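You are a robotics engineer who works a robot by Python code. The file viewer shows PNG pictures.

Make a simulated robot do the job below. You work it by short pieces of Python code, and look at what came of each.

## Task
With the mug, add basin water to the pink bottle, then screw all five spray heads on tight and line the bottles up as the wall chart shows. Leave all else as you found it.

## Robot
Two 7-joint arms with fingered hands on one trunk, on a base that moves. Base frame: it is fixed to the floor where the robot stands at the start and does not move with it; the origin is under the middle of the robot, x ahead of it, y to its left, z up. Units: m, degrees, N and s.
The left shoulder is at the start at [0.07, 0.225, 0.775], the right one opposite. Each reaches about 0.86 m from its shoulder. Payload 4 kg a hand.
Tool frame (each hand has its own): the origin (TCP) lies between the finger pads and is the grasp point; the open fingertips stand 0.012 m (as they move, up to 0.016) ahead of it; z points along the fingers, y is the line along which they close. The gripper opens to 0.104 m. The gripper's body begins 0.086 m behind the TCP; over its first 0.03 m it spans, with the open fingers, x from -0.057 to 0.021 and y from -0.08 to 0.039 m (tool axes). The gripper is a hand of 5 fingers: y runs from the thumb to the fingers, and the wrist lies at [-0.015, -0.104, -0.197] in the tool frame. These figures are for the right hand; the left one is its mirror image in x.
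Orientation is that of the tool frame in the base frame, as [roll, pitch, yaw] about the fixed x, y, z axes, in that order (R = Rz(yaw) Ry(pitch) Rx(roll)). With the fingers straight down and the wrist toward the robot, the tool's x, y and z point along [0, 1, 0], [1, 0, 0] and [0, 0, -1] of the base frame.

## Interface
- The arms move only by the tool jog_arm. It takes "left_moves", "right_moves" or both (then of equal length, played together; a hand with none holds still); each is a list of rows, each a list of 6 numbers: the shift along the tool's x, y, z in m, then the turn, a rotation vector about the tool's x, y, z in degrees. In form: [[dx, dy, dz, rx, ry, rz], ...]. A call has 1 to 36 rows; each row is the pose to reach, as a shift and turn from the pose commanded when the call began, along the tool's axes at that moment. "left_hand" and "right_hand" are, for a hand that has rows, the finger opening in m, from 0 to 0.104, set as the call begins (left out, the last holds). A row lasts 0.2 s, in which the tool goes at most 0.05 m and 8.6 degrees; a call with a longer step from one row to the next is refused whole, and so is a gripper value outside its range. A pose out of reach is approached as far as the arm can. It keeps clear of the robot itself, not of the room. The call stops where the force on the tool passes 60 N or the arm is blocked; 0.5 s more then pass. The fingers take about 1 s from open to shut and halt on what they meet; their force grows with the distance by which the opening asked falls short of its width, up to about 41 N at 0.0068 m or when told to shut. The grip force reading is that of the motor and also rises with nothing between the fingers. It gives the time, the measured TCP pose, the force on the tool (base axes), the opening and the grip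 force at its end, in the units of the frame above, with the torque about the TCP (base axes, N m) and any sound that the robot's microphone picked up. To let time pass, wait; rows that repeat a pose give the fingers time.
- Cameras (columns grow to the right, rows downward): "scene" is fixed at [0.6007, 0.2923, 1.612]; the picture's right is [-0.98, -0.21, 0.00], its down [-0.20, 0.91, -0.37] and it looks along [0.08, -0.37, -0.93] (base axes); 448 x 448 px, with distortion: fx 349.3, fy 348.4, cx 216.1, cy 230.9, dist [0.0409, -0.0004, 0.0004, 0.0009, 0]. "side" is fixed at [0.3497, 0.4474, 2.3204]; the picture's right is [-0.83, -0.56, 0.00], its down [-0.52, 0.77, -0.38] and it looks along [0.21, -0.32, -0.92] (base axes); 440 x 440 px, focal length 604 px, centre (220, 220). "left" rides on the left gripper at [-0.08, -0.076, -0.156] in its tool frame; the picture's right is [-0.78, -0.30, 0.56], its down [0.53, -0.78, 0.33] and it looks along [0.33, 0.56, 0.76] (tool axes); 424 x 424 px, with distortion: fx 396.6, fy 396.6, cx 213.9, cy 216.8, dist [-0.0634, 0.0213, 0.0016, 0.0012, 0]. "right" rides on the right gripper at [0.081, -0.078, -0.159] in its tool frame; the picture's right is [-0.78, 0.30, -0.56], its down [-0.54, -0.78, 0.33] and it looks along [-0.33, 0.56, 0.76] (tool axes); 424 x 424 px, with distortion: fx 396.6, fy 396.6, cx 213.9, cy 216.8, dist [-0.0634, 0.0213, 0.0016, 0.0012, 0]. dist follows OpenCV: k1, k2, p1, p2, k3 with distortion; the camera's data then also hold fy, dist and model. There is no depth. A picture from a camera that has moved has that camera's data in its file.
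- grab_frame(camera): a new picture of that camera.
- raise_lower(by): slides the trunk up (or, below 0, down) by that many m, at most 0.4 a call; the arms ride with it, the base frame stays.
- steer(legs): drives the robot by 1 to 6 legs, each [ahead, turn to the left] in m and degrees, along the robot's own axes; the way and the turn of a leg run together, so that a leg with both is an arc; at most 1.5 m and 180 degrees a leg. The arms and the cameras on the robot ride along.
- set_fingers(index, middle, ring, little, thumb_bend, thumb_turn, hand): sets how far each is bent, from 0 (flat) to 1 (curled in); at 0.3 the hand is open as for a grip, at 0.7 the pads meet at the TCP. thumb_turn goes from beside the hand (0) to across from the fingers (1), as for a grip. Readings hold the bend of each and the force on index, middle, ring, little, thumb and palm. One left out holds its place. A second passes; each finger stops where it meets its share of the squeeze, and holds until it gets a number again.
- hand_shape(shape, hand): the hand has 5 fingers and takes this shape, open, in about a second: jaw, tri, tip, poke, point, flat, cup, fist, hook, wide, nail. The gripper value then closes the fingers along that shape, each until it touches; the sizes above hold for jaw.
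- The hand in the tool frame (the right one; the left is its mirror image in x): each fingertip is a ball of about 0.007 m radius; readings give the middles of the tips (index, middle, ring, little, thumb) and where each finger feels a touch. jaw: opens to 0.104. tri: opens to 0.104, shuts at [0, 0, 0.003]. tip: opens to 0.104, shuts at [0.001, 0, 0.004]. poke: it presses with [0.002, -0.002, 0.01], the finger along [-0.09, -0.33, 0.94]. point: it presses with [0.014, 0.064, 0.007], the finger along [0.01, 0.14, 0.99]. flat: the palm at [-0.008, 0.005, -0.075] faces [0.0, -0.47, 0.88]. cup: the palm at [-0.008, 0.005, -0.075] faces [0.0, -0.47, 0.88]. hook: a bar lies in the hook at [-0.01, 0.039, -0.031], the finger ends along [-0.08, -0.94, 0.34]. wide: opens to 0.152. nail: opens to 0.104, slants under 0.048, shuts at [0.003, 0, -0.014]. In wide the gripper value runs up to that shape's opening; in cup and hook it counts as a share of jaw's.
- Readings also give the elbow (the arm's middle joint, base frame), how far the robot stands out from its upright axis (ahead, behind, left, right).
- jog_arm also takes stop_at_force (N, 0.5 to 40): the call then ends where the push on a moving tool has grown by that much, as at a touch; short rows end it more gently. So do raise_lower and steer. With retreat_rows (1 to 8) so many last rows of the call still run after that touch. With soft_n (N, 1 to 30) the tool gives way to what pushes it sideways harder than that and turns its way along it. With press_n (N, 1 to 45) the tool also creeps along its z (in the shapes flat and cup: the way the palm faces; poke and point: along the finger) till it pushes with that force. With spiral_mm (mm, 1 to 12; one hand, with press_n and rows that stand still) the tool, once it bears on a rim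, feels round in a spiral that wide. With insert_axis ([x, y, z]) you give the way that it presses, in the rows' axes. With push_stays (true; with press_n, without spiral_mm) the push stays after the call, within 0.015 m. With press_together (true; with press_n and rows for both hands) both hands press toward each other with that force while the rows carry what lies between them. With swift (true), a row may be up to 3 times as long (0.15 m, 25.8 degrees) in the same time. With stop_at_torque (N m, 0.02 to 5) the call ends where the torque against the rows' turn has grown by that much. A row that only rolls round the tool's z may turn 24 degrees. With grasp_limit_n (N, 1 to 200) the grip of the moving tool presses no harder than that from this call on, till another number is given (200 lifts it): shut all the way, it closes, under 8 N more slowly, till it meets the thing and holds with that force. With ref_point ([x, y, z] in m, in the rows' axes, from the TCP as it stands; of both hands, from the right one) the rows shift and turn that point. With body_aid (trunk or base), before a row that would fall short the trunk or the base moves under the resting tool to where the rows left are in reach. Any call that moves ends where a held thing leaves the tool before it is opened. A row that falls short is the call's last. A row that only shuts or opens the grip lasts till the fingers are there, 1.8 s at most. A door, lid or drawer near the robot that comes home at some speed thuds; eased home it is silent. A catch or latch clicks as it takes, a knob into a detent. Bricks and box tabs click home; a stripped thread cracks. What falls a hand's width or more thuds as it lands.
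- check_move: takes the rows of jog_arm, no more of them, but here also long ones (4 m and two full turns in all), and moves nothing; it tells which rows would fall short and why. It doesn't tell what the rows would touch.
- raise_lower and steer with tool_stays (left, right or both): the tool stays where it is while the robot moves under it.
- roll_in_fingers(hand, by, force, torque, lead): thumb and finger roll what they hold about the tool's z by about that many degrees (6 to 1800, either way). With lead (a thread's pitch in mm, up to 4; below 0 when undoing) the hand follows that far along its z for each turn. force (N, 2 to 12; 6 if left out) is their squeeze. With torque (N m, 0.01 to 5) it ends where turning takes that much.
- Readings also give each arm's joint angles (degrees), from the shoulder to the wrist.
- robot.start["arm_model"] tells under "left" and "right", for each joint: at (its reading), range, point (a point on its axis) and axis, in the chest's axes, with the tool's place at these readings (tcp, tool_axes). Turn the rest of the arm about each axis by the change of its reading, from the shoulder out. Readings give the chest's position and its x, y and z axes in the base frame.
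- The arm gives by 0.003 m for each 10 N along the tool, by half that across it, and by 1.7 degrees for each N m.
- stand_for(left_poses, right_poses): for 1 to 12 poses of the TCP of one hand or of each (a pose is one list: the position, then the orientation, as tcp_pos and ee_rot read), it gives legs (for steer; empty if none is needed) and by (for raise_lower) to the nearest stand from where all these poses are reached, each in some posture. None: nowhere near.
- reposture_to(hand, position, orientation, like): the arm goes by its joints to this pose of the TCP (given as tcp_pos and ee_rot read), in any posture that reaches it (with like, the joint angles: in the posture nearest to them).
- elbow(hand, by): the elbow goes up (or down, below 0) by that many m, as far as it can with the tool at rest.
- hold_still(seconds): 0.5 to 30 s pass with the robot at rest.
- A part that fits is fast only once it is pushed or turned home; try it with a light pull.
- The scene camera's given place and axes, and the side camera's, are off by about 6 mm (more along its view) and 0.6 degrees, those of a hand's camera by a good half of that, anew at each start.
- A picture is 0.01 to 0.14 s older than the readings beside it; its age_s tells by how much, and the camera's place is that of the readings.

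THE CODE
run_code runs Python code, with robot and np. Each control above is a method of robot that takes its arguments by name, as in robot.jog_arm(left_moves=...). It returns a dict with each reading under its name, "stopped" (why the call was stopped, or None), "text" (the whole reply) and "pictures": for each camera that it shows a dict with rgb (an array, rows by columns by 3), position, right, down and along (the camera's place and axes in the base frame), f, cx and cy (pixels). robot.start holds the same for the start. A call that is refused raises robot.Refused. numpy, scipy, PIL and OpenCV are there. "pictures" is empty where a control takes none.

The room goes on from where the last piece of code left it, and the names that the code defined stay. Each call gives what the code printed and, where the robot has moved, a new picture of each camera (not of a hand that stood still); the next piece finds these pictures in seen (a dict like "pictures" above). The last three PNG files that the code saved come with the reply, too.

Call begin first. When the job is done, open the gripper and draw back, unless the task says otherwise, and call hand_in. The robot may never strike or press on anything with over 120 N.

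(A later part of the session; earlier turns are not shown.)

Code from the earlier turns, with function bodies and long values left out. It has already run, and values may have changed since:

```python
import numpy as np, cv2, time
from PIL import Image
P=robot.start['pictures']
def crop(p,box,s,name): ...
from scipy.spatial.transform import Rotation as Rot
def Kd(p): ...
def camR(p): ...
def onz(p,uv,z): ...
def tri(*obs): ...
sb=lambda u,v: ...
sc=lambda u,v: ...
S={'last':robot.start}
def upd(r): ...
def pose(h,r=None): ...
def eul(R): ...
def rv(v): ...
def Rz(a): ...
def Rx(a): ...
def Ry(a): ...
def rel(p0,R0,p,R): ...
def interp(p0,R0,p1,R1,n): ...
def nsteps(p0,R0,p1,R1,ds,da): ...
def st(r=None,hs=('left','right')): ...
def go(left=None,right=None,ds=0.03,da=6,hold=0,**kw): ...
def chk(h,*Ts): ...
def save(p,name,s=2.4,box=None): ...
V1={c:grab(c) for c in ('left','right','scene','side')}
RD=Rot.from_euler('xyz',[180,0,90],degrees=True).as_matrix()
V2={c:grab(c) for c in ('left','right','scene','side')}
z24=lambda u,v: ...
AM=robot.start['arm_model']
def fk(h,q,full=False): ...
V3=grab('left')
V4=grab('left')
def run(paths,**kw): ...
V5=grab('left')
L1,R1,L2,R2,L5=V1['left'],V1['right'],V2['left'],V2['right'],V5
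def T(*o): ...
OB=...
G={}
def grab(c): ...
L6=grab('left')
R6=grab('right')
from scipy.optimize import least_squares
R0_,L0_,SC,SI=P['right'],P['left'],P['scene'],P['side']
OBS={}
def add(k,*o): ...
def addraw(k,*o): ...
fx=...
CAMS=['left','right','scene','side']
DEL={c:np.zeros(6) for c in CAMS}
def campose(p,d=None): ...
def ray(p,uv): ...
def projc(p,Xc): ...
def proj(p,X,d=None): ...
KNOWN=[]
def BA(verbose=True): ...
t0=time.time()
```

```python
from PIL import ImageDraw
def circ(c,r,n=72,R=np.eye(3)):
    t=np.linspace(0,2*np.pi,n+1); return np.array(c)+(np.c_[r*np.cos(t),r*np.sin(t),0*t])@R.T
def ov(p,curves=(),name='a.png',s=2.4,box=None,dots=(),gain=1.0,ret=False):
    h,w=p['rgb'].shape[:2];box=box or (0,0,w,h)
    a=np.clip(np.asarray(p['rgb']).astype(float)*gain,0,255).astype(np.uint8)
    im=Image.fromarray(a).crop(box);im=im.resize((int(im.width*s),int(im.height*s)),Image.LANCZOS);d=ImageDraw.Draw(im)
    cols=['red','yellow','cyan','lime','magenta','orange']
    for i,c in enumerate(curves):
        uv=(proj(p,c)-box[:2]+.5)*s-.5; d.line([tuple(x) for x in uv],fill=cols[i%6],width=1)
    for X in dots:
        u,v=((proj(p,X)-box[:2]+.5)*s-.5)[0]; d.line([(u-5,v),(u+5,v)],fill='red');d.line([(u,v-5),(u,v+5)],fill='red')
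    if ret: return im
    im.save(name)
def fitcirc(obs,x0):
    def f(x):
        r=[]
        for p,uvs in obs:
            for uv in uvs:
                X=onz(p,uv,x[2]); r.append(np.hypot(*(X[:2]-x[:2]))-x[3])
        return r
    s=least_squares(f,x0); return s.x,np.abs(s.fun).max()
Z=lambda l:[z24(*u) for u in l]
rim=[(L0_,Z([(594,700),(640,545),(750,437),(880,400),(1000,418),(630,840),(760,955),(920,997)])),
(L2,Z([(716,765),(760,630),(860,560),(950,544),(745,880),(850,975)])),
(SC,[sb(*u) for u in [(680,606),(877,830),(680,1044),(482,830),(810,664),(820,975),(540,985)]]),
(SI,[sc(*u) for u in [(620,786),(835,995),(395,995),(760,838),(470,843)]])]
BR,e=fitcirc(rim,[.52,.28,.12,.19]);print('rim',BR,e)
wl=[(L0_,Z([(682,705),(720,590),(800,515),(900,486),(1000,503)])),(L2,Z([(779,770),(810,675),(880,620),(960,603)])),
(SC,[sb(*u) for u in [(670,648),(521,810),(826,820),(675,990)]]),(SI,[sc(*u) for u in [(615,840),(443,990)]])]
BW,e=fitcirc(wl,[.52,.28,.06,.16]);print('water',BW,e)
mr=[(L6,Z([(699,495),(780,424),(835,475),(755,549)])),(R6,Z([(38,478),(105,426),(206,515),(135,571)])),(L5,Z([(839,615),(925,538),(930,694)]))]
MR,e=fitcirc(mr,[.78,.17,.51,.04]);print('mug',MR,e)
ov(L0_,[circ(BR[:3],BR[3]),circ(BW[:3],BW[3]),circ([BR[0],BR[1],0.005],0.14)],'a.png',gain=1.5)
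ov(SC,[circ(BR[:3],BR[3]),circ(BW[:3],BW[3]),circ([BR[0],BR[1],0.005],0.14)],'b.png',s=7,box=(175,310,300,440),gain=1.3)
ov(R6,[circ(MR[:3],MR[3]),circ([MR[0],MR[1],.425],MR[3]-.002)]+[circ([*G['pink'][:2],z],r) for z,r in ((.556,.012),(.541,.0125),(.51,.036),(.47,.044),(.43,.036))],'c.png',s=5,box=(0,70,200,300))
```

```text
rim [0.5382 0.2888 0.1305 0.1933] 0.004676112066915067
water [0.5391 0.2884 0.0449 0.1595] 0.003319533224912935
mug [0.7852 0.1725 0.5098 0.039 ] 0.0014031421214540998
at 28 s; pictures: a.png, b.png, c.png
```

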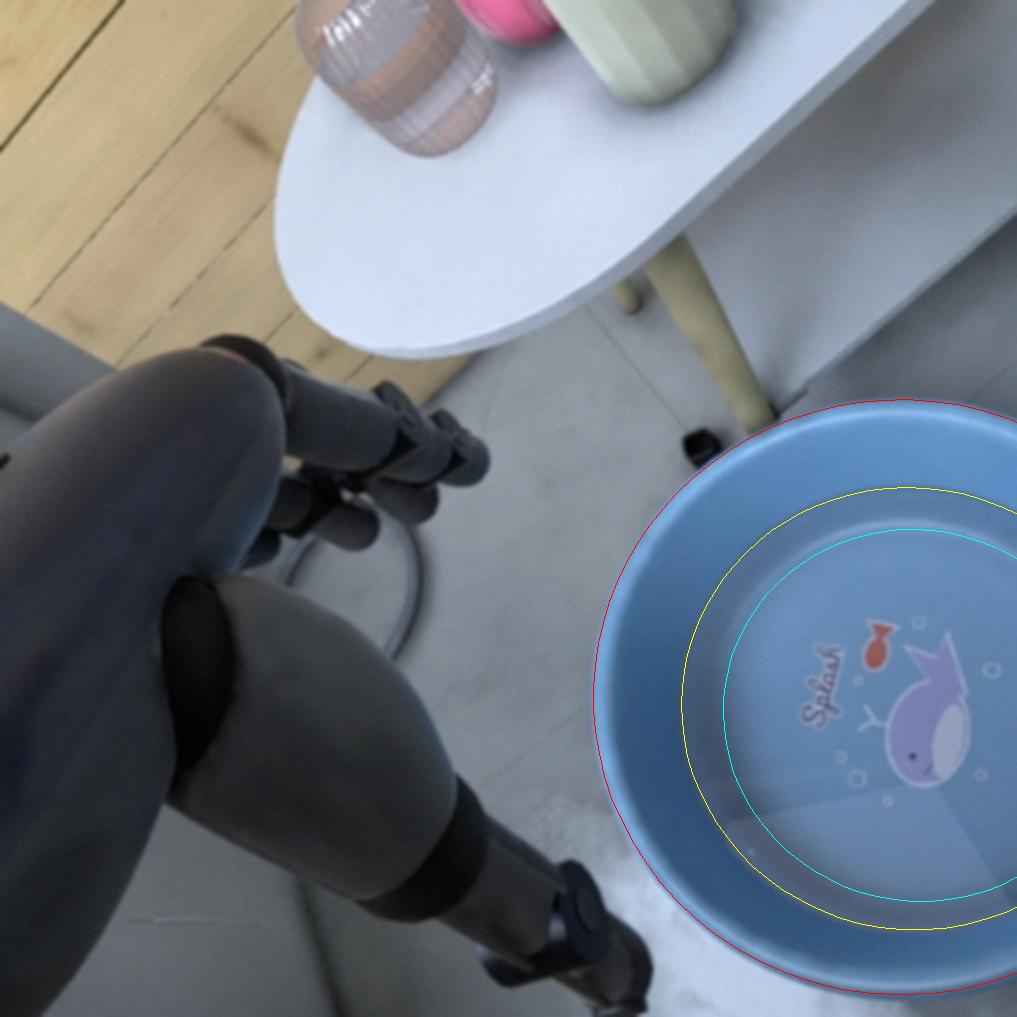

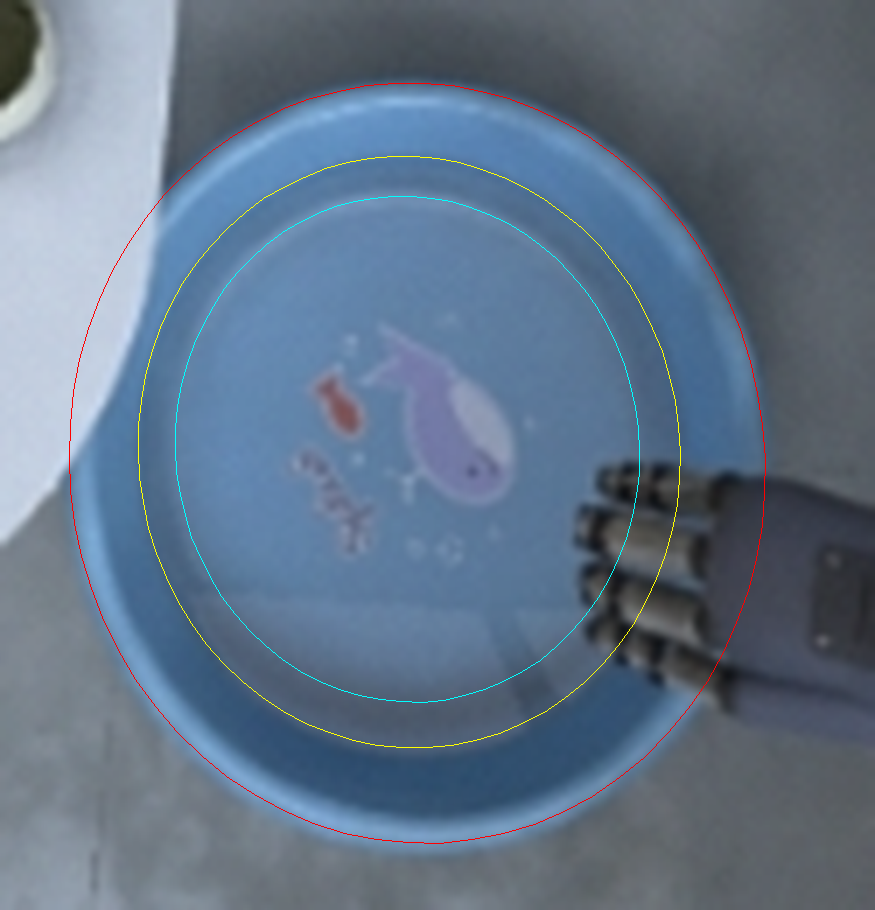

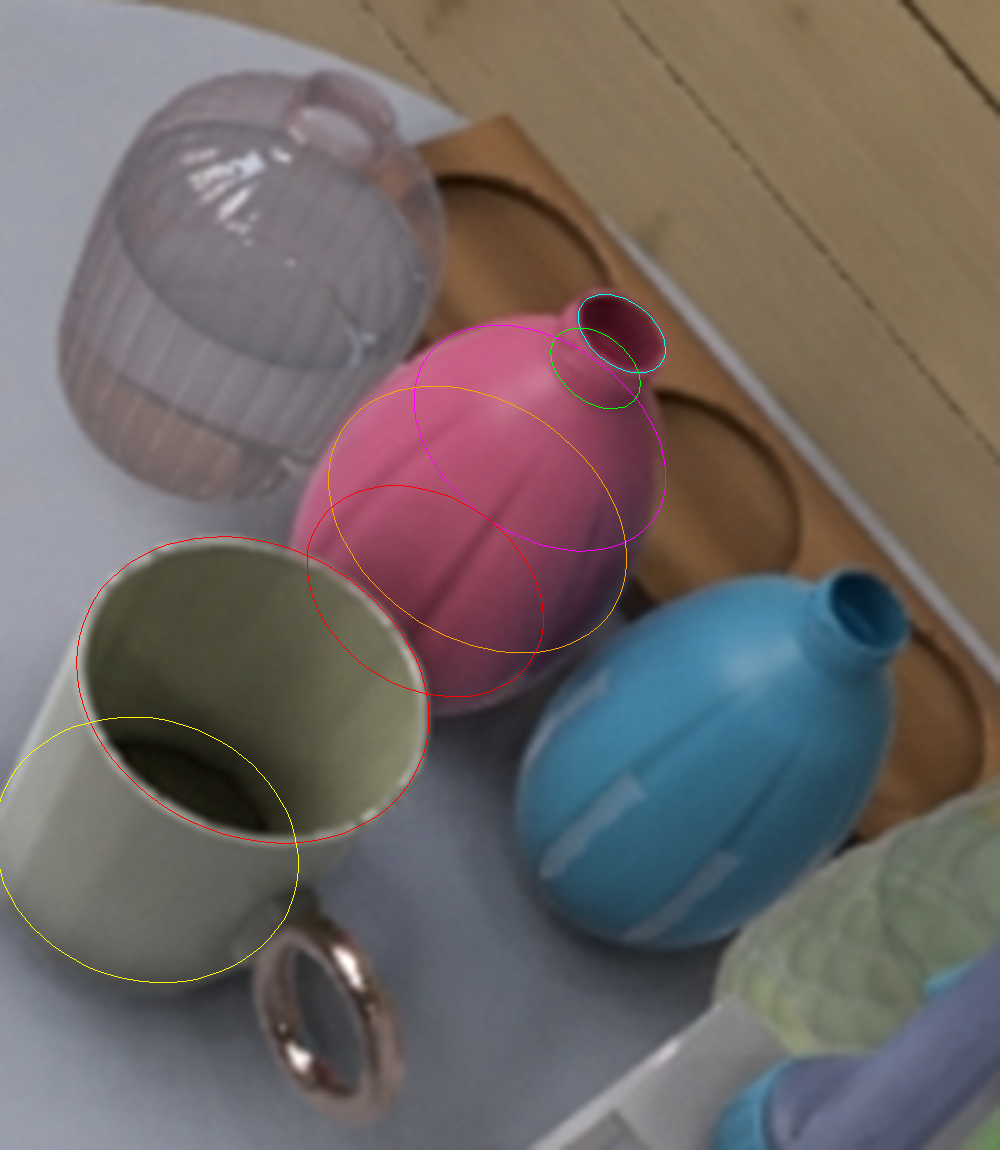

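```python
def _prep(h):
    m=AM[h];a=np.array(m['axis']);a/=np.linalg.norm(a,axis=1)[:,None]
    Ks=[np.array([[0,-v[2],v[1]],[v[2],0,-v[0]],[-v[1],v[0],0]]) for v in a]
    u,s,vt=np.linalg.svd(np.array(m['tool_axes']).T)
    return a,np.array(m['point']),Ks,[k@k for k in Ks],np.radians(m['at']),np.array(m['tcp']),u@vt,np.radians(m['range'])
MD={h:_prep(h) for h in ('left','right')}
I3=np.eye(3)
def fkr(h,q):
    a,p,Ks,K2,at,tcp,Rt,lim=MD[h];R=I3;t=np.zeros(3);ps=np.zeros((7,3));ax=np.zeros((7,3))
    d=q-at;s=np.sin(d);c=1-np.cos(d)
    for i in range(7):
        ps[i]=R@p[i]+t;ax[i]=R@a[i];R=R@(I3+s[i]*Ks[i]+c[i]*K2[i]);t=ps[i]-R@p[i]
    return R@tcp+t,R@Rt,ps,ax
def logR(R):
    v=np.array([R[2,1]-R[1,2],R[0,2]-R[2,0],R[1,0]-R[0,1]])/2;s=np.linalg.norm(v);c=(np.trace(R)-1)/2
    return v if s<1e-9 else v/s*np.arctan2(s,c)
def ik(h,p,R,q0,it=60,center=0.0,marg=2):
    lim=MD[h][7]+np.radians([marg,-marg]);q=np.clip(np.array(q0,float),lim[:,0],lim[:,1]);mid=lim.mean(1);hw=(lim[:,1]-lim[:,0])/2
    for k in range(it):
        P_,R_,ps,ax=fkr(h,q);e=np.r_[p-P_,0.3*logR(R@R_.T)];n=np.linalg.norm(e)
        if n<3e-4 and (center==0 or k>15): break
        J=np.r_[np.cross(ax,P_-ps).T,0.3*ax.T];free=np.ones(7,bool)
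        g=-center*((q-mid)/hw)**5 if k<it-10 else np.zeros(7)
        for _ in range(3):
            Jf=J*free;Ji=Jf.T@np.linalg.inv(Jf@Jf.T+1e-4*np.eye(6));dq=Ji@e+(np.eye(7)-Ji@Jf)@(g*free)
            bad=free&(((q<=lim[:,0]+1e-6)&(dq<0))|((q>=lim[:,1]-1e-6)&(dq>0)))
            if not bad.any(): break
            free&=~bad
        dq*=min(1,0.4/(np.abs(dq).max()+1e-9));q=np.clip(q+dq,lim[:,0],lim[:,1])
    return q,n<1e-3,ps
def tochest(B,p,R):
    Q=Rz(B[2]);return Q.T@(np.array(p,float)-[B[0],B[1],B[3]]),Q.T@R
def fromchest(B,X): return X@Rz(B[2]).T+[B[0],B[1],B[3]]
SEEDS=[np.radians(s) for s in ([40,20,0,90,20,-90,0],[40,20,-20,90,-60,-40,60],[30,60,-40,90,60,-60,0],[40,10,0,80,90,40,-60],[30,10,0,80,0,20,80],[30,10,0,80,0,20,-80],[60,70,-70,90,90,-60,-60])]
def ikb(h,B,p,R,q0=None,center=0.3):
    pc,Rc=tochest(B,p,R)
    for s in ([q0] if q0 is not None else SEEDS):
        q,ok,ps=ik(h,pc,Rc,s,center=center)
        if ok: break
    return q,ok,fromchest(B,ps)
def curB(): 
    r=S['last'];return [r['chest position'][0],r['chest position'][1],r['robot x, y, heading'][2],r['chest position'][2]]
def TD(az): return Rz(az)@RD   # top-down, tool y (thumb->fingers) at azimuth az
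def SG(h,az,pitch=0,roll=0):
    R=np.array([[0,0,-1.],[0,1,0],[1,0,0]]).T if h=='left' else np.array([[0,0,1.],[0,-1,0],[1,0,0]]).T
    return Rz(az)@Ry(pitch)@Rx(roll)@R
def yawrange(h,B,p,az0):
    q,ok,ps=ikb(h,B,p,TD(az0))
    if not ok: return None
    out=[]
    for sg in (1,-1):
        qq=q;a=az0
        while abs(a-az0)<200:
            q2,ok,ps=ikb(h,B,p,TD(a+10*sg),qq)
            if not ok: break
            qq=q2;a+=10*sg
        out.append(a)
    return out
for uv in [(215,218),(310,222),(313,212),(440,215)]: print(uv,onz(SC,uv,0))
t0=time.time()
for hd in (10,-5,-20):
  for z in (0.7,0.8,0.9):
    B=[0.2,-0.1,hd,z]
    q,ok,ps=ikb('right',B,[0.785,0.17,0.485],SG('right',65,10))
    print(B,'R vise',ok,np.degrees(q).round(),ps[3],'L yaw',yawrange('left',B,[0.785,0.17,0.605],0),yawrange('left',B,[0.785,0.17,0.76],0))
print(time.time()-t0)
```

```text
(215, 218) [ 0.7671 -0.3948  0.    ]
(310, 222) [ 0.2999 -0.475   0.    ]
(313, 212) [ 0.2919 -0.5329  0.    ]
(440, 215) [-0.3165 -0.6488  0.    ]
[0.2, -0.1, 10, 0.7] R vise True [ 24. -11. -42.  86. -38. -40. 127.] [ 0.4364 -0.2072  0.4131] L yaw [130, -110] [100, -90]
[0.2, -0.1, 10, 0.8] R vise True [ 16. -16. -33.  71. -62. -22. 142.] [ 0.3929 -0.1893  0.504 ] L yaw [140, -120] [120, -110]
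[0.2, -0.1, 10, 0.9] R vise True [ 21. -17. -34.  46.  67.  22.  20.] [ 0.4142 -0.1815  0.6144] L yaw [140, -120] [130, -120]
[0.2, -0.1, -5, 0.7] R vise True [ 33. -20. -57.  70. -37. -36. 137.] [ 0.4338 -0.2164  0.45  ] L yaw [140, -150] [100, -110]
[0.2, -0.1, -5, 0.8] R vise True [ 30. -21. -59.  53. -64. -27. 167.] [ 0.422  -0.2106  0.5444] L yaw [140, -190] [120, -130]
[0.2, -0.1, -5, 0.9] R vise False [ 36. -21. -75.  32.  98.  31.  25.] [ 0.4636 -0.2117  0.6774] L yaw [140, -190] [140, -170]
[0.2, -0.1, -20, 0.7] R vise False [ 56. -21. -92.  67. -24. -39. 170.] [ 0.4708 -0.2924  0.5331] L yaw [140, -190] [70, -110]
[0.2, -0.1, -20, 0.8] R vise False [ 37. -21. -81.  55. -50. -26. 170.] [ 0.4348 -0.2793  0.5866] L yaw [140, -200] [90, -140]
[0.2, -0.1, -20, 0.9] R vise False [ 24. -21. -68.  48. -70. -17. 170.] [ 0.3968 -0.2655  0.6529] L yaw [120, -200] [140, -190]
5.8162760734558105
at 28 s; pictures: none, as the robot has not moved
```

```python
ZT=0.413
def rep(n,h,B,p,R):
    q,ok,ps=ikb(h,B,p,R); print('  ',n,ok,np.degrees(q).round(),'elb',ps[3].round(2)); return ok
HOL=[onz(SC,sb(*u),G['tray2'][2]+.001) for u in [(121,703),(146,578),(168,461),(190,352),(210,248)]];print(np.array(HOL))
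for B in ([0.2,-0.1,5],[0.15,-0.07,15]):
    print(B)
    rep('mug','left',B+[0.8],[0.785,0.1725,0.485],SG('left',-45,15))
    rep('park','left',B+[0.8],[0.84,0.42,0.485],SG('left',-20,15))
    for az in (-45,-20,10):
        for z in (0.55,0.65):
            rep(f'scoop{az} {z}','left',B+[z],[0.54,0.29,0.06],SG('left',az,85))
        rep(f'up{az}','left',B+[.7],[0.54,0.29,0.3],SG('left',az,15))
        rep(f'pour{az}','left',B+[0.72],[0.54,0.29,0.38],SG('left',az,95))
    rep('hold','right',B+[0.72],[0.57,0.24,0.28],SG('right',80,10))
    rep('vise','right',B+[0.8],[0.785,0.17,0.485],SG('right',65,10))
    for k in ('clear','green'): rep(k,'left',B+[0.8],G[k],TD(0))
    rep('rack5','left',B+[0.8],[0.81,-0.19,0.62],TD(-82))
    rep('rack5 up','left',B+[0.85],[0.81,-0.19,0.79],TD(-82))
for hd in (-20,-35):
  for i in (0,2,4): rep(f'tray{i} {hd}','left',[0.21,-0.1,hd,0.82],[*HOL[i][:2],0.62],TD(7))
```

```text
[[ 1.0019  0.3062  0.4281]
 [ 1.0159  0.2092  0.4281]
 [ 1.0309  0.1121  0.4281]
 [ 1.0443  0.0155  0.4281]
 [ 1.0587 -0.0824  0.4281]]
[0.2, -0.1, 5]
   mug True [  2.   5.   9. 101.  45. -32.  41.] elb [0.28 0.16 0.47]
   park True [ 22.   7.  33.  75.  42. -28.  32.] elb [0.38 0.19 0.5 ]
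   scoop-45 0.55 True [-23.  12.   9. 117.  -6. -64.  43.] elb [0.14 0.19 0.25]
   scoop-45 0.65 True [-20.   9.   8.  97. -11. -46.  46.] elb [0.15 0.17 0.34]
   up-45 True [-24.  -1.  43. 102.  96. -54.  -9.] elb [0.13 0.12 0.39]
   pour-45 True [  -9.   13.    9.  137.  -10. -101.   30.] elb [0.21 0.21 0.4 ]
   scoop-20 0.55 True [-18.   7.   5. 115. -23. -77.  67.] elb [0.17 0.17 0.23]
   scoop-20 0.65 True [-16.   6.   3.  96. -28. -62.  76.] elb [0.18 0.16 0.33]
   up-20 True [-36.  -5.  27. 112. 104. -14. -14.] elb [0.07 0.1  0.42]
   pour-20 True [   1.   -7.   12.  132.  -39. -104.   31.] elb [0.28 0.1  0.39]
   scoop10 0.55 True [ -8.  -3.   7. 108. -39. -92.  85.] elb [0.23 0.11 0.22]
   scoop10 0.65 True [ -7.  -0.   5.  89. -37. -79.  98.] elb [0.23 0.13 0.32]
   up10 True [-36.   6.  -2. 114.  98.  46.  -3.] elb [0.07 0.15 0.42]
   pour10 True [  11.  -17.   17.  122.  -62. -108.   47.] elb [0.34 0.05 0.41]
   hold True [  2. -19. -53.  55.  56.  22.  23.] elb [ 0.3  -0.19  0.41]
   vise True [ 19. -18. -39.  66. -64. -22. 147.] elb [ 0.4  -0.19  0.51]
   clear True [ 50.  23. -11.  68.  29. -79.  -4.] elb [0.48 0.28 0.62]
   green True [ 71. -10. -42.  36.  20. -67.  29.] elb [0.57 0.09 0.71]
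   rack5 True [ 77.  -7. -55.  48.  78. -78. -40.] elb [0.57 0.1  0.74]
   rack5 up True [ 92. -10. -53.  40.  85. -85. -38.] elb [0.58 0.08 0.87]
[0.15, -0.07, 15]
   mug True [ 16.   1.  -8.  83.  37. -26.  47.] elb [0.27 0.2  0.49]
   park True [ 35.   2.  16.  56.  36. -17.  36.] elb [0.35 0.24 0.54]
   scoop-45 0.55 True [ -5.  11. -10. 106. -12. -69.  47.] elb [0.13 0.22 0.23]
   scoop-45 0.65 True [ -5.   8. -10.  87. -17. -51.  51.] elb [0.14 0.21 0.32]
   up-45 True [-17.   4.  21. 100.  86. -42.  -2.] elb [0.08 0.17 0.38]
   pour-45 True [   8.    4.   -9.  123.  -21. -102.   29.] elb [0.22 0.2  0.4 ]
   scoop-20 0.55 True [ -1.   4. -12. 102. -28. -81.  69.] elb [0.17 0.19 0.22]
   scoop-20 0.65 True [ -1.   4. -13.  83. -32. -66.  79.] elb [0.17 0.19 0.32]
   up-20 True [-25.  -1.  10. 108.  53.  -8.  29.] elb [0.04 0.13 0.39]
   pour-20 True [  11.  -10.   -5.  115.  -44. -105.   39.] elb [0.25 0.13 0.41]
   scoop10 0.55 True [  6.  -6.  -8.  93. -42. -95.  90.] elb [0.22 0.14 0.23]
   scoop10 0.65 True [  7.  -4. -10.  73. -40. -82. 103.] elb [0.22 0.16 0.33]
   up10 True [-22.  -2. -10. 106. -84. -42. 166.] elb [0.06 0.12 0.39]
   pour10 True [  19.  -19.    1.  104.  -62. -112.   58.] elb [0.3  0.09 0.43]
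   hold True [ -1. -15. -34.  66.  40.  13.  33.] elb [ 0.26 -0.17  0.4 ]
   vise True [ 16. -18. -14.  73. -39. -13. 110.] elb [ 0.35 -0.14  0.51]
   clear True [ 72.   3. -21.  28.  27. -61.  -9.] elb [0.47 0.26 0.72]
   green False [ 81. -12. -90.  27.  59. -54.  41.] elb [0.48 0.11 0.76]
   rack5 False [  95.  -21. -104.   28.  135.  -57.  -54.] elb [0.49 0.11 0.8 ]
   rack5 up False [ 106.  -21. -100.   24.  138.  -65.  -51.] elb [0.48 0.11 0.91]
   tray0 -20 True [ 53.  46.   6.  55.  26. -79.  -4.] elb [0.62 0.24 0.7 ]
   tray2 -20 True [ 58.  27.  -2.  60.  10. -83.  12.] elb [0.65 0.14 0.68]
   tray4 -20 True [ 74.   9. -14.  34.  -0. -74.  28.] elb [0.67 0.02 0.75]
   tray0 -35 True [ 19.  62.  33.  63.  37. -80.  -2.] elb [0.62 0.25 0.69]
   tray2 -35 True [ 38.  48.  11.  75.  22. -88.  16.] elb [0.66 0.16 0.66]
   tray4 -35 True [ 57.  25.   1.  61.  -2. -87.  23.] elb [0.69 0.01 0.68]
at 28 s; pictures: none, as the robot has not moved
```

```python
r=go(right=([0.55,-0.08,0.80],TD(15)),left=([0.55,0.28,0.84],TD(0)),ds=0.02,da=4); st()
chk('right',([0.52,-0.03,0.72],SG('right',50,15)))
p0,R0=pose('right');pth=interp(p0,R0,np.array([0.52,-0.03,0.72]),SG('right',50,15),30)
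for i in range(0,30,10):
    r=run({'right':pth[i:i+10]}); st(hs=['right'])
    if r['stopped'] or r['right_elbow'][1]<-0.36: break
print(r['stands out'])
```

```text
left p [0.552  0.2796 0.8398] rot [-179.8, -0.3, 89.9] F [-0.4, 0.0, -0.6] M [-0.02, 0.03, 0.0] w 0.104 ff [0.1, 0.1, 0.1, 0.1, 0.0, 0.0] q [36.1, 19.0, -0.9, 113.7, 20.3, -111.4, 8.7] elb [0.2688, 0.3306, 0.7841]
right p [ 0.5499 -0.0829  0.7985] rot [179.8, 0.1, 105.3] F [-0.7, 0.2, -1.2] M [0.0, 0.0, -0.02] w 0.1039 ff [0.0, 0.0, 0.1, 0.1, 0.0, 0.0] q [44.8, 20.2, -38.1, 110.9, 28.4, -97.8, 32.1] elb [0.3049, -0.3254, 0.8148]
t 30.4 base [0.0015, -0.0005, -0.1] chest [0.001, -0.0006, 1.0266]
every row is in reach
right fingertips at the last pose, as now bent (base frame): [[0.568, -0.062, 0.725], [0.567, -0.065, 0.709], [0.561, -0.072, 0.693], [0.545, -0.088, 0.684], [0.477, 0.011, 0.72]]
right p [ 0.5415 -0.0648  0.7721] rot [171.1, -24.0, 91.3] F [-0.4, -0.4, -0.2] M [0.02, -0.02, -0.02] w 0.1039 ff [0.0, 0.1, 0.0, 0.1, 0.0, 0.0] q [26.4, 20.3, -29.9, 119.0, 19.7, -80.0, 50.7] elb [0.2243, -0.3294, 0.7544]
t 32.6 base [0.0015, -0.0005, -0.1] chest [0.0009, -0.0006, 1.0263]
right p [ 0.5297 -0.0458  0.747 ] rot [166.4, -49.9, 78.2] F [-0.6, -0.3, -0.1] M [0.03, -0.01, -0.01] w 0.1039 ff [0.1, 0.0, 0.1, 0.0, 0.0, 0.0] q [4.6, 12.0, -23.0, 121.6, 3.9, -55.3, 67.4] elb [0.1164, -0.2894, 0.7048]
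t 35.1 base [0.0015, -0.0005, -0.1] chest [0.001, -0.0005, 1.0263]
right p [ 0.5191 -0.0305  0.7199] rot [179.4, -74.9, 50.4] F [0.1, -0.3, 0.2] M [-0.04, 0.0, -0.03] w 0.1039 ff [0.0, 0.0, 0.0, 0.1, 0.0, 0.0] q [-8.8, 3.7, -24.5, 114.3, -26.8, -29.6, 106.7] elb [0.0365, -0.2402, 0.697]
t 37.6 base [0.0015, -0.0005, -0.1] chest [0.001, -0.0007, 1.0264]
[0.628, 0.27, 0.396, 0.308]
at 38 s; pictures: scene, right, left, side
```

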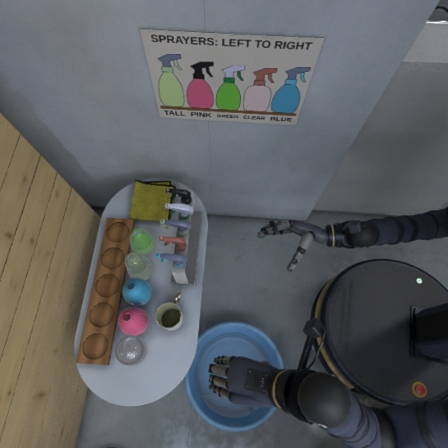

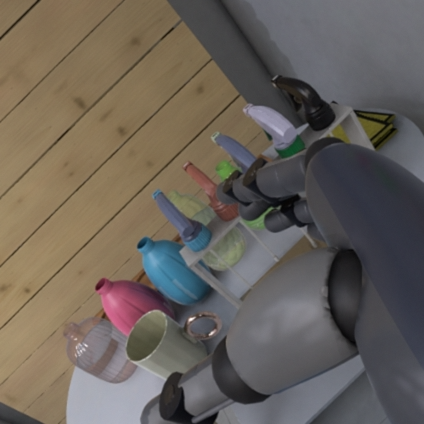

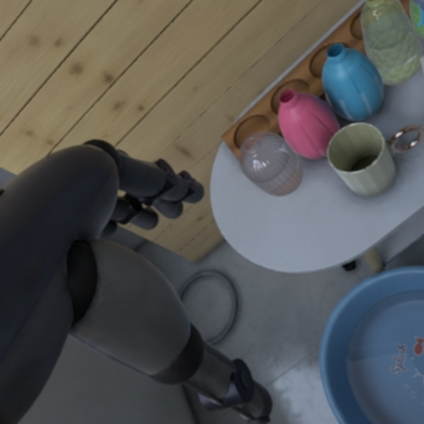

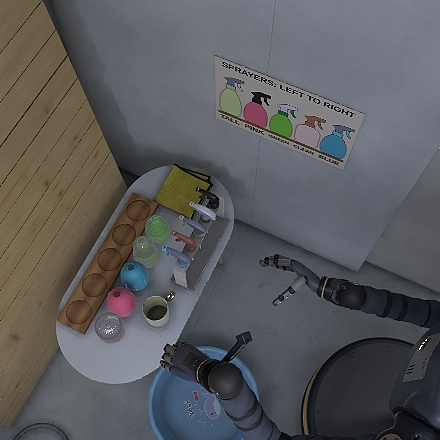

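```python
r=go(right=([0.43,0.06,0.72],SG('right',62,15)),ds=0.02,da=4); st(hs=['right']); print(r['stands out'])
r=upd(robot.steer(legs=[[0,-25.5]])); print(r['robot x, y, heading'])
if not r['stopped']:
    r=upd(robot.steer(legs=[[0.232,0]])); print(r['robot x, y, heading'],r['stands out'])
st()
```

```text
right p [0.4296 0.0607 0.7196] rot [-179.5, -74.9, 61.2] F [-0.1, 0.5, 0.2] M [-0.01, 0.01, -0.01] w 0.1039 ff [0.1, 0.0, 0.0, 0.1, 0.1, 0.0] q [-16.1, 3.7, -36.0, 118.8, -29.0, -27.5, 103.1] elb [-0.0057, -0.2345, 0.7021]
t 39.4 base [0.0015, -0.0005, -0.1] chest [0.0008, -0.0004, 1.0264]
[0.628, 0.27, 0.396, 0.308]
[0.0032, -0.0025, -25.7]
[0.2061, -0.0994, -25.7] [0.628, 0.27, 0.395, 0.309]
left p [ 0.8252 -0.0873  0.839 ] rot [-179.8, -0.3, 64.1] F [0.2, -0.3, 0.4] M [0.01, 0.01, -0.02] w 0.104 ff [0.1, 0.0, 0.1, 0.0, 0.0, 0.0] q [36.1, 18.9, -1.0, 113.7, 20.2, -111.4, 8.7] elb [0.5932, 0.0791, 0.7834]
right p [ 0.6222 -0.2323  0.7179] rot [-179.5, -74.7, 35.7] F [-0.7, -0.8, -0.3] M [0.01, 0.03, 0.0] w 0.1039 ff [0.1, 0.0, 0.0, 0.0, 0.1, 0.0] q [-16.1, 3.9, -35.9, 118.8, -28.8, -27.4, 103.1] elb [0.1004, -0.3122, 0.7049]
t 43.2 base [0.2061, -0.0994, -25.7] chest [0.2087, -0.0989, 1.0246]
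at 43 s; pictures: scene, right, left, side
```

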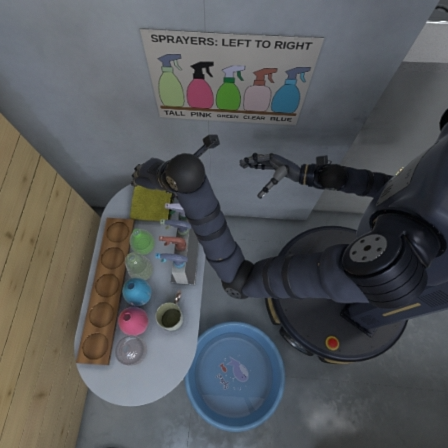

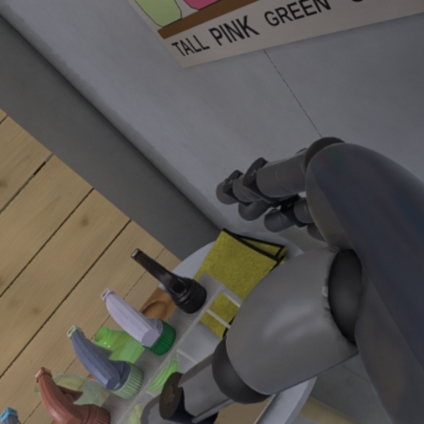

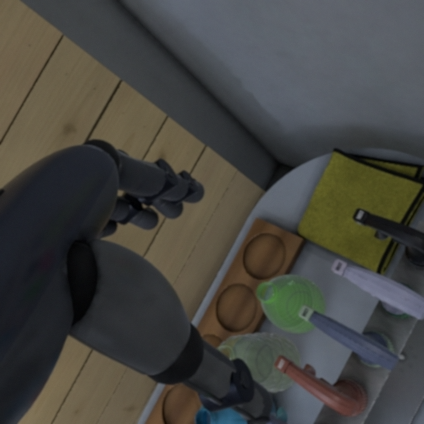

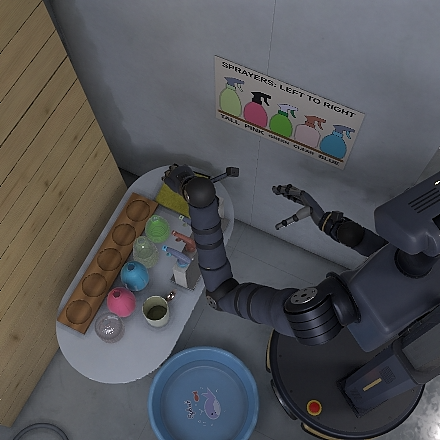

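```python
L7,R7=grab('left'),grab('right')
r=upd(robot.steer(legs=[[0,15]])); L8,R8=grab('left'),grab('right')
r=upd(robot.steer(legs=[[0,15.7]])); st()
L9,R9=grab('left'),grab('right')
keys=['pink','blue','tall','green','clear','mug','tray1','tray2','rackc','racktop','nzblue','nzcop','nztall']
ov(L7,dots=[G[k] for k in keys],name='a.png',gain=1.4);ov(L8,dots=[G[k] for k in keys],name='b.png',gain=1.4);ov(R8,dots=[G[k] for k in keys],name='c.png',gain=1.2)
```

```text
left p [0.7317 0.2284 0.8392] rot [-179.9, -0.2, 95.1] F [-0.2, 0.3, -0.6] M [-0.02, -0.01, 0.02] w 0.104 ff [0.0, 0.1, 0.1, 0.1, 0.0, 0.1] q [36.1, 19.0, -0.9, 113.7, 20.3, -111.4, 8.7] elb [0.4479, 0.2565, 0.7856]
right p [ 0.6306 -0.0005  0.719 ] rot [-179.4, -74.9, 66.4] F [0.1, -0.4, -0.6] M [-0.01, 0.01, 0.03] w 0.1039 ff [0.1, 0.1, 0.0, 0.0, 0.1, 0.1] q [-16.2, 3.8, -35.8, 118.6, -28.9, -27.3, 103.0] elb [0.2223, -0.335, 0.7051]
t 46.4 base [0.2072, -0.1002, 5.0] chest [0.2088, -0.1, 1.0262]
at 46 s; pictures: scene, right, left, side, a.png, b.png, c.png
```

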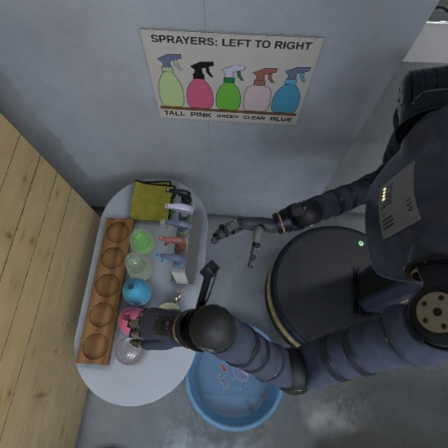

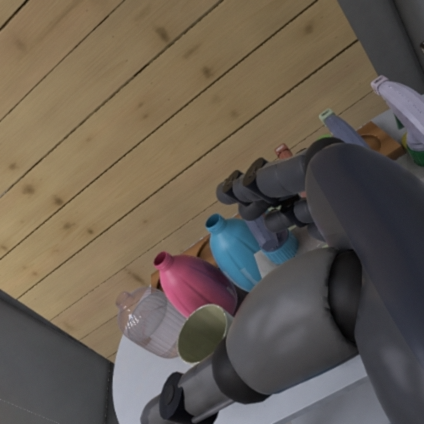

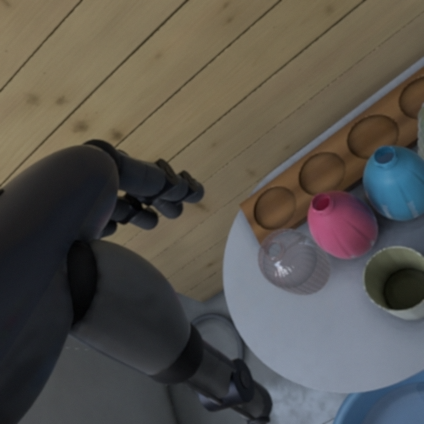

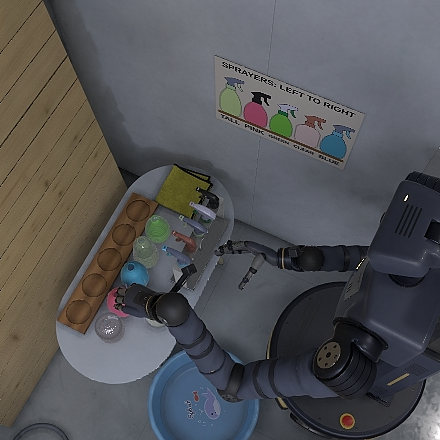

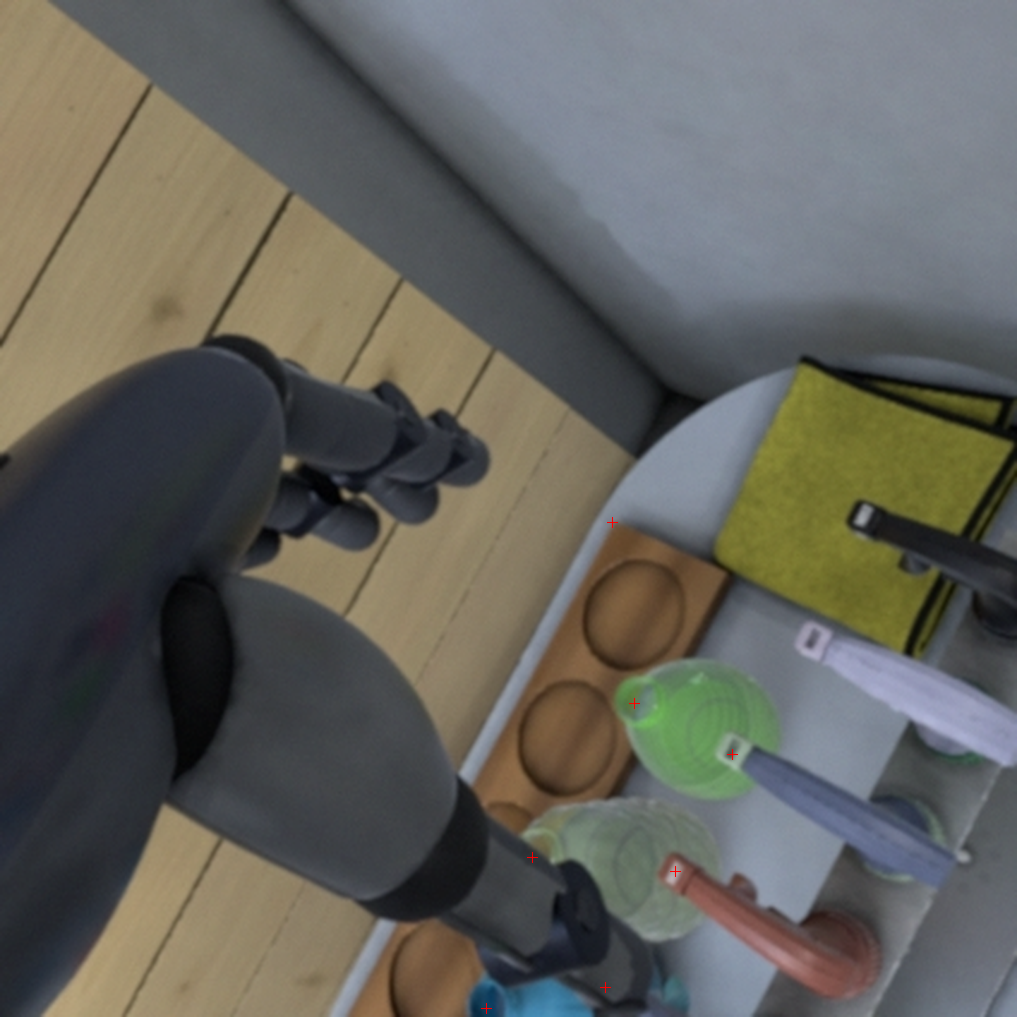

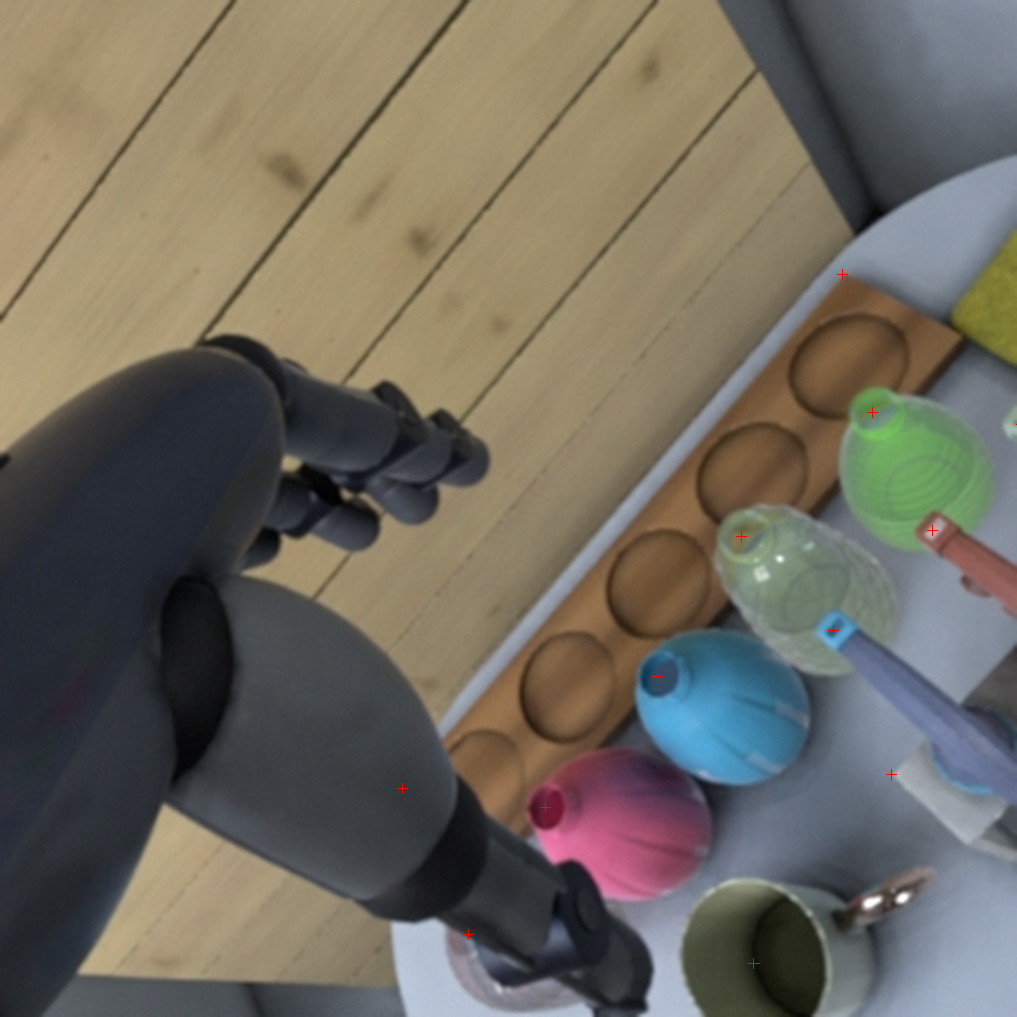

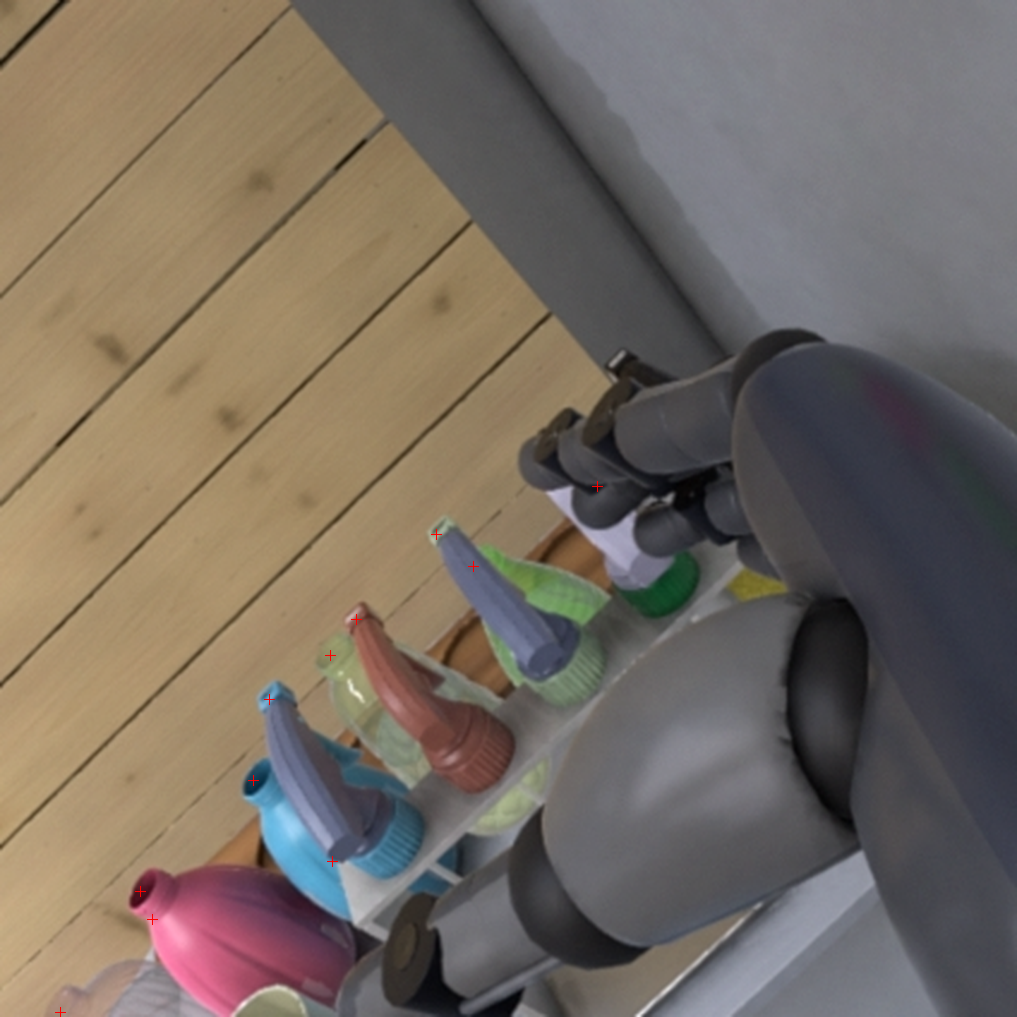

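```python
add('tray1',(L7,(617,523)),(L8,(845,274)));add('green',(L7,(637,701)),(L8,(874,410)));add('nztall',(L7,(734,751)),(R8,(442,529)))
add('nzcop',(L7,(675,872)),(L8,(933,529)),(R8,(358,615)));add('nzblue',(L8,(836,629)),(R8,(274,694)))
add('blue',(L8,(659,676)),(R8,(255,777)));add('pink',(L8,(546,807)),(R8,(142,888)));add('tall',(L8,(742,534)));add('racktop',(L8,(894,774)))
add('knotA',(L8,(421,241)),(R8,(229,417)));add('knotD',(L8,(500,325)),(R8,(306,499)))
add('knotE',(L8,(286,170)),(R8,(111,348)),(L6,(235,42)))
add('tray4',(L7,(730,570)),(L8,(967,338)));addraw('tray4',(SC,sb(277,198)),(SI,sc(433,212)))
add('nzwhite',(L7,(812,640)));addraw('nzwhite',(SC,sb(408,144)),(SI,sc(567,216)),(R7,(106,293)))
add('nzblack',(L7,(862,516)),(R8,(621,363)));addraw('nzblack',(SC,sb(412,81)),(SI,sc(592,156)))
import inspect
_src_sig=None
BA()
add('ring',(L6,(864,430)),(R6,(157,654)),(L1,(885,202)),(L2,(855,235)))
X,e=tri(*OBS.pop('ring'));print('ring',X,e,np.degrees(np.arctan2(*(X-G['mug'])[1::-1])),np.linalg.norm((X-G['mug'])[:2]));RING=X
```

```text
left [ 0.0023  0.0034 -0.014 ] [ 0.0327  0.3118 -0.2823] sd [0.0008 0.0008 0.0015]
right [0.0023 0.0021 0.0011] [ 0.0073  0.0147 -0.0783] sd [0.0007 0.0008 0.0014]
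scene [-0.0044  0.0004  0.0018] [-0.4178 -0.2422 -0.3615] sd [0.0037 0.003  0.0033]
side [-0.0035 -0.0035 -0.0028] [ 0.2777 -0.1502 -0.259 ] sd [0.0045 0.0043 0.0052]
pink [0.8968 0.2092 0.5558] [0.0016 0.0008 0.0014] [0.2, 0.8, 1.3, 0.5, 1.5, 0.1, 0.4, 0.3, 0.8]
blue [0.9136 0.1173 0.5546] [0.0015 0.0007 0.0014] [0.9, 1.4, 1.4, 0.4, 0.8, 1.2, 0.8, 0.3, 0.2, 0.4, 0.8]
tall [0.9338 0.0352 0.5737] [0.0017 0.0007 0.0016] [1.2, 0.6, 0.8, 0.8, 0.2, 0.8, 0.3]
green [ 0.952  -0.0554  0.5471] [0.0017 0.0008 0.0017] [1.3, 0.1, 0.3, 0.2, 0.4, 0.7, 0.5]
clear [0.875  0.2946 0.5399] [0.0026 0.0011 0.0028] [0.9, 1.8, 0.6, 2.1]
mug [0.7836 0.172  0.5078] [0.0015 0.0007 0.0018] [1.1, 0.7, 0.1, 0.1, 0.7, 0.8, 0.6]
tray2 [1.0401 0.3661 0.4261] [0.0024 0.0013 0.0024] [0.9, 1.3, 0.3, 1.2, 1.2, 0.1, 0.8]
tray1 [ 1.1133 -0.1265  0.4291] [0.0024 0.0011 0.0023] [0.5, 0.8, 0.8, 1.2, 0.6, 0.3, 1.5, 0.5]
rackc [0.7407 0.0431 0.4158] [0.0015 0.0008 0.0021] [1.9, 0.7, 0.9, 1.4, 0.4, 1.3, 0.5, 0.8]
racktop [0.8012 0.0529 0.5688] [0.0014 0.0006 0.0015] [1.7, 0.5, 0.7, 1.3, 1.2, 1.3, 0.9]
nzblue [0.8439 0.0274 0.6304] [0.0013 0.0006 0.0012] [1.3, 1.9, 0.9, 1.2, 0.4, 0.7, 0.5, 0.7, 1.4]
tipblue [0.7857 0.0183 0.4495] [0.0018 0.0007 0.0023] [2.8, 0.7, 0.8, 1.0, 0.9, 1.4]
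tipcop [ 0.7944 -0.0351  0.4566] [0.0017 0.0008 0.0021] [0.3, 0.6, 1.0, 1.0, 0.6]
tiptall [ 0.8015 -0.088   0.428 ] [0.0019 0.001  0.0024] [0.8, 1.0, 0.9, 0.1]
nzcop [ 0.8492 -0.0265  0.631 ] [0.0013 0.0006 0.0012] [0.9, 1.4, 0.6, 0.3, 0.6, 0.8, 0.3, 0.9]
nztall [ 0.8592 -0.079   0.6313] [0.0014 0.0006 0.0012] [0.9, 0.4, 0.2, 0.2, 0.8, 1.3]
fish [0.5812 0.2801 0.0162] [0.0026 0.0016 0.0086] [0.7, 0.5, 0.8, 0.4, 0.6]
eye [0.4976 0.297  0.023 ] [0.0025 0.0019 0.0114] [1.1, 0.3, 1.2, 0.4]
rackc2 [ 0.7797 -0.2288  0.4235] [0.0032 0.0034 0.0078] [0.7, 0.9, 0.5, 0.6]
knotA [1.215  0.0646 0.6323] [0.0028 0.0011 0.0017] [1.1, 1.2, 1.1, 0.9]
knotB [1.1992 0.1967 0.6631] [0.0042 0.0012 0.0022] [1.7, 0.5, 0.5]
knotC [1.1987 0.2047 0.6415] [0.0043 0.0012 0.0023] [1.2, 1.1, 1.0]
knotD [1.2068 0.0715 0.5398] [0.003  0.0011 0.0019] [1.4, 0.5, 1.0, 1.0]
blackobj [0.8141 0.3229 0.0318] [0.0038 0.0018 0.0075] [1.0, 0.9, 0.7, 0.2]
foot [ 0.8043 -0.2094 -0.0094] [0.0051 0.0044 0.0161] [0.8, 0.3, 1.1]
knotE [1.2191 0.0855 0.7307] [0.003  0.0011 0.0016] [0.9, 0.5, 1.3]
tray4 [ 1.0192 -0.1453  0.4185] [0.0028 0.0013 0.0046] [0.4, 1.2, 0.3, 0.6]
nzwhite [ 0.8604 -0.134   0.6301] [0.0015 0.0007 0.0017] [0.7, 0.1, 0.4, 0.5]
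nzblack [ 0.8735 -0.1869  0.6303] [0.0015 0.0007 0.0014] [0.5, 0.6, 0.6, 0.2]
ring [0.7785 0.1071 0.4615] [0.0015, 0.0009, 0.0004, 0.0018] -94.52672191900092 0.0651203693852704
at 46 s; pictures: none, as the robot has not moved
```

```python
MUG0=np.array([0.7845,0.1722,0.509]);ZT=0.412
RM=SG('left',-35,12); PM=np.array([*MUG0[:2],0.483])+0.002*RM[:,2]
r=go(left=([0.68,0.27,0.78],RM),ds=0.02,da=4); st(hs=['left'])
r=upd(robot.raise_lower(by=-0.2)); st()
r=go(left=(PM-0.085*RM[:,2]+[0,0,0.01],RM),ds=0.015,da=4); st(hs=['left'])
La=grab('left'); ov(La,[circ(MUG0,0.039),circ([*MUG0[:2],ZT+.008],0.037)],gain=1.5,dots=[RING,G['pink']])
```

```text
left p [0.6797 0.2705 0.779 ] rot [-179.6, 78.1, 145.4] F [0.2, 0.1, -0.2] M [-0.02, 0.01, 0.02] w 0.104 ff [0.0, 0.0, 0.0, 0.0, 0.0, 0.0] q [-13.1, 5.3, 26.8, 123.0, 48.9, -39.8, 48.3] elb [0.1966, 0.1636, 0.7037]
t 51.4 base [0.2073, -0.1002, 5.0] chest [0.2076, -0.1008, 1.0259]
left p [0.6814 0.2693 0.5821] rot [-179.6, 78.1, 145.4] F [0.0, -0.1, 0.7] M [-0.02, -0.04, 0.02] w 0.104 ff [0.0, 0.1, 0.0, 0.0, 0.0, 0.1] q [-13.1, 5.7, 26.5, 123.2, 48.4, -39.7, 49.1] elb [0.1991, 0.166, 0.502]
right p [ 0.6315 -0.0015  0.5192] rot [-179.4, -75.0, 66.3] F [0.1, 0.0, -0.1] M [-0.03, 0.0, 0.03] w 0.1039 ff [0.1, 0.0, 0.0, 0.1, 0.1, 0.0] q [-16.1, 3.8, -35.8, 118.7, -28.7, -27.4, 102.8] elb [0.2209, -0.335, 0.5049]
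t 54.5 base [0.2073, -0.1002, 5.0] chest [0.2079, -0.0997, 0.8249]
left p [0.716  0.2194 0.5079] rot [179.9, 78.1, 144.9] F [-0.4, 0.8, 0.0] M [0.01, -0.01, -0.04] w 0.104 ff [0.1, 0.1, 0.1, 0.0, 0.0, 0.0] q [-14.4, 10.7, 9.1, 111.5, 34.0, -19.2, 61.4] elb [0.1918, 0.1892, 0.5092]
t 56.4 base [0.2073, -0.1002, 5.0] chest [0.2079, -0.0997, 0.8254]
at 56 s; pictures: scene, right, left, side, a.png
```

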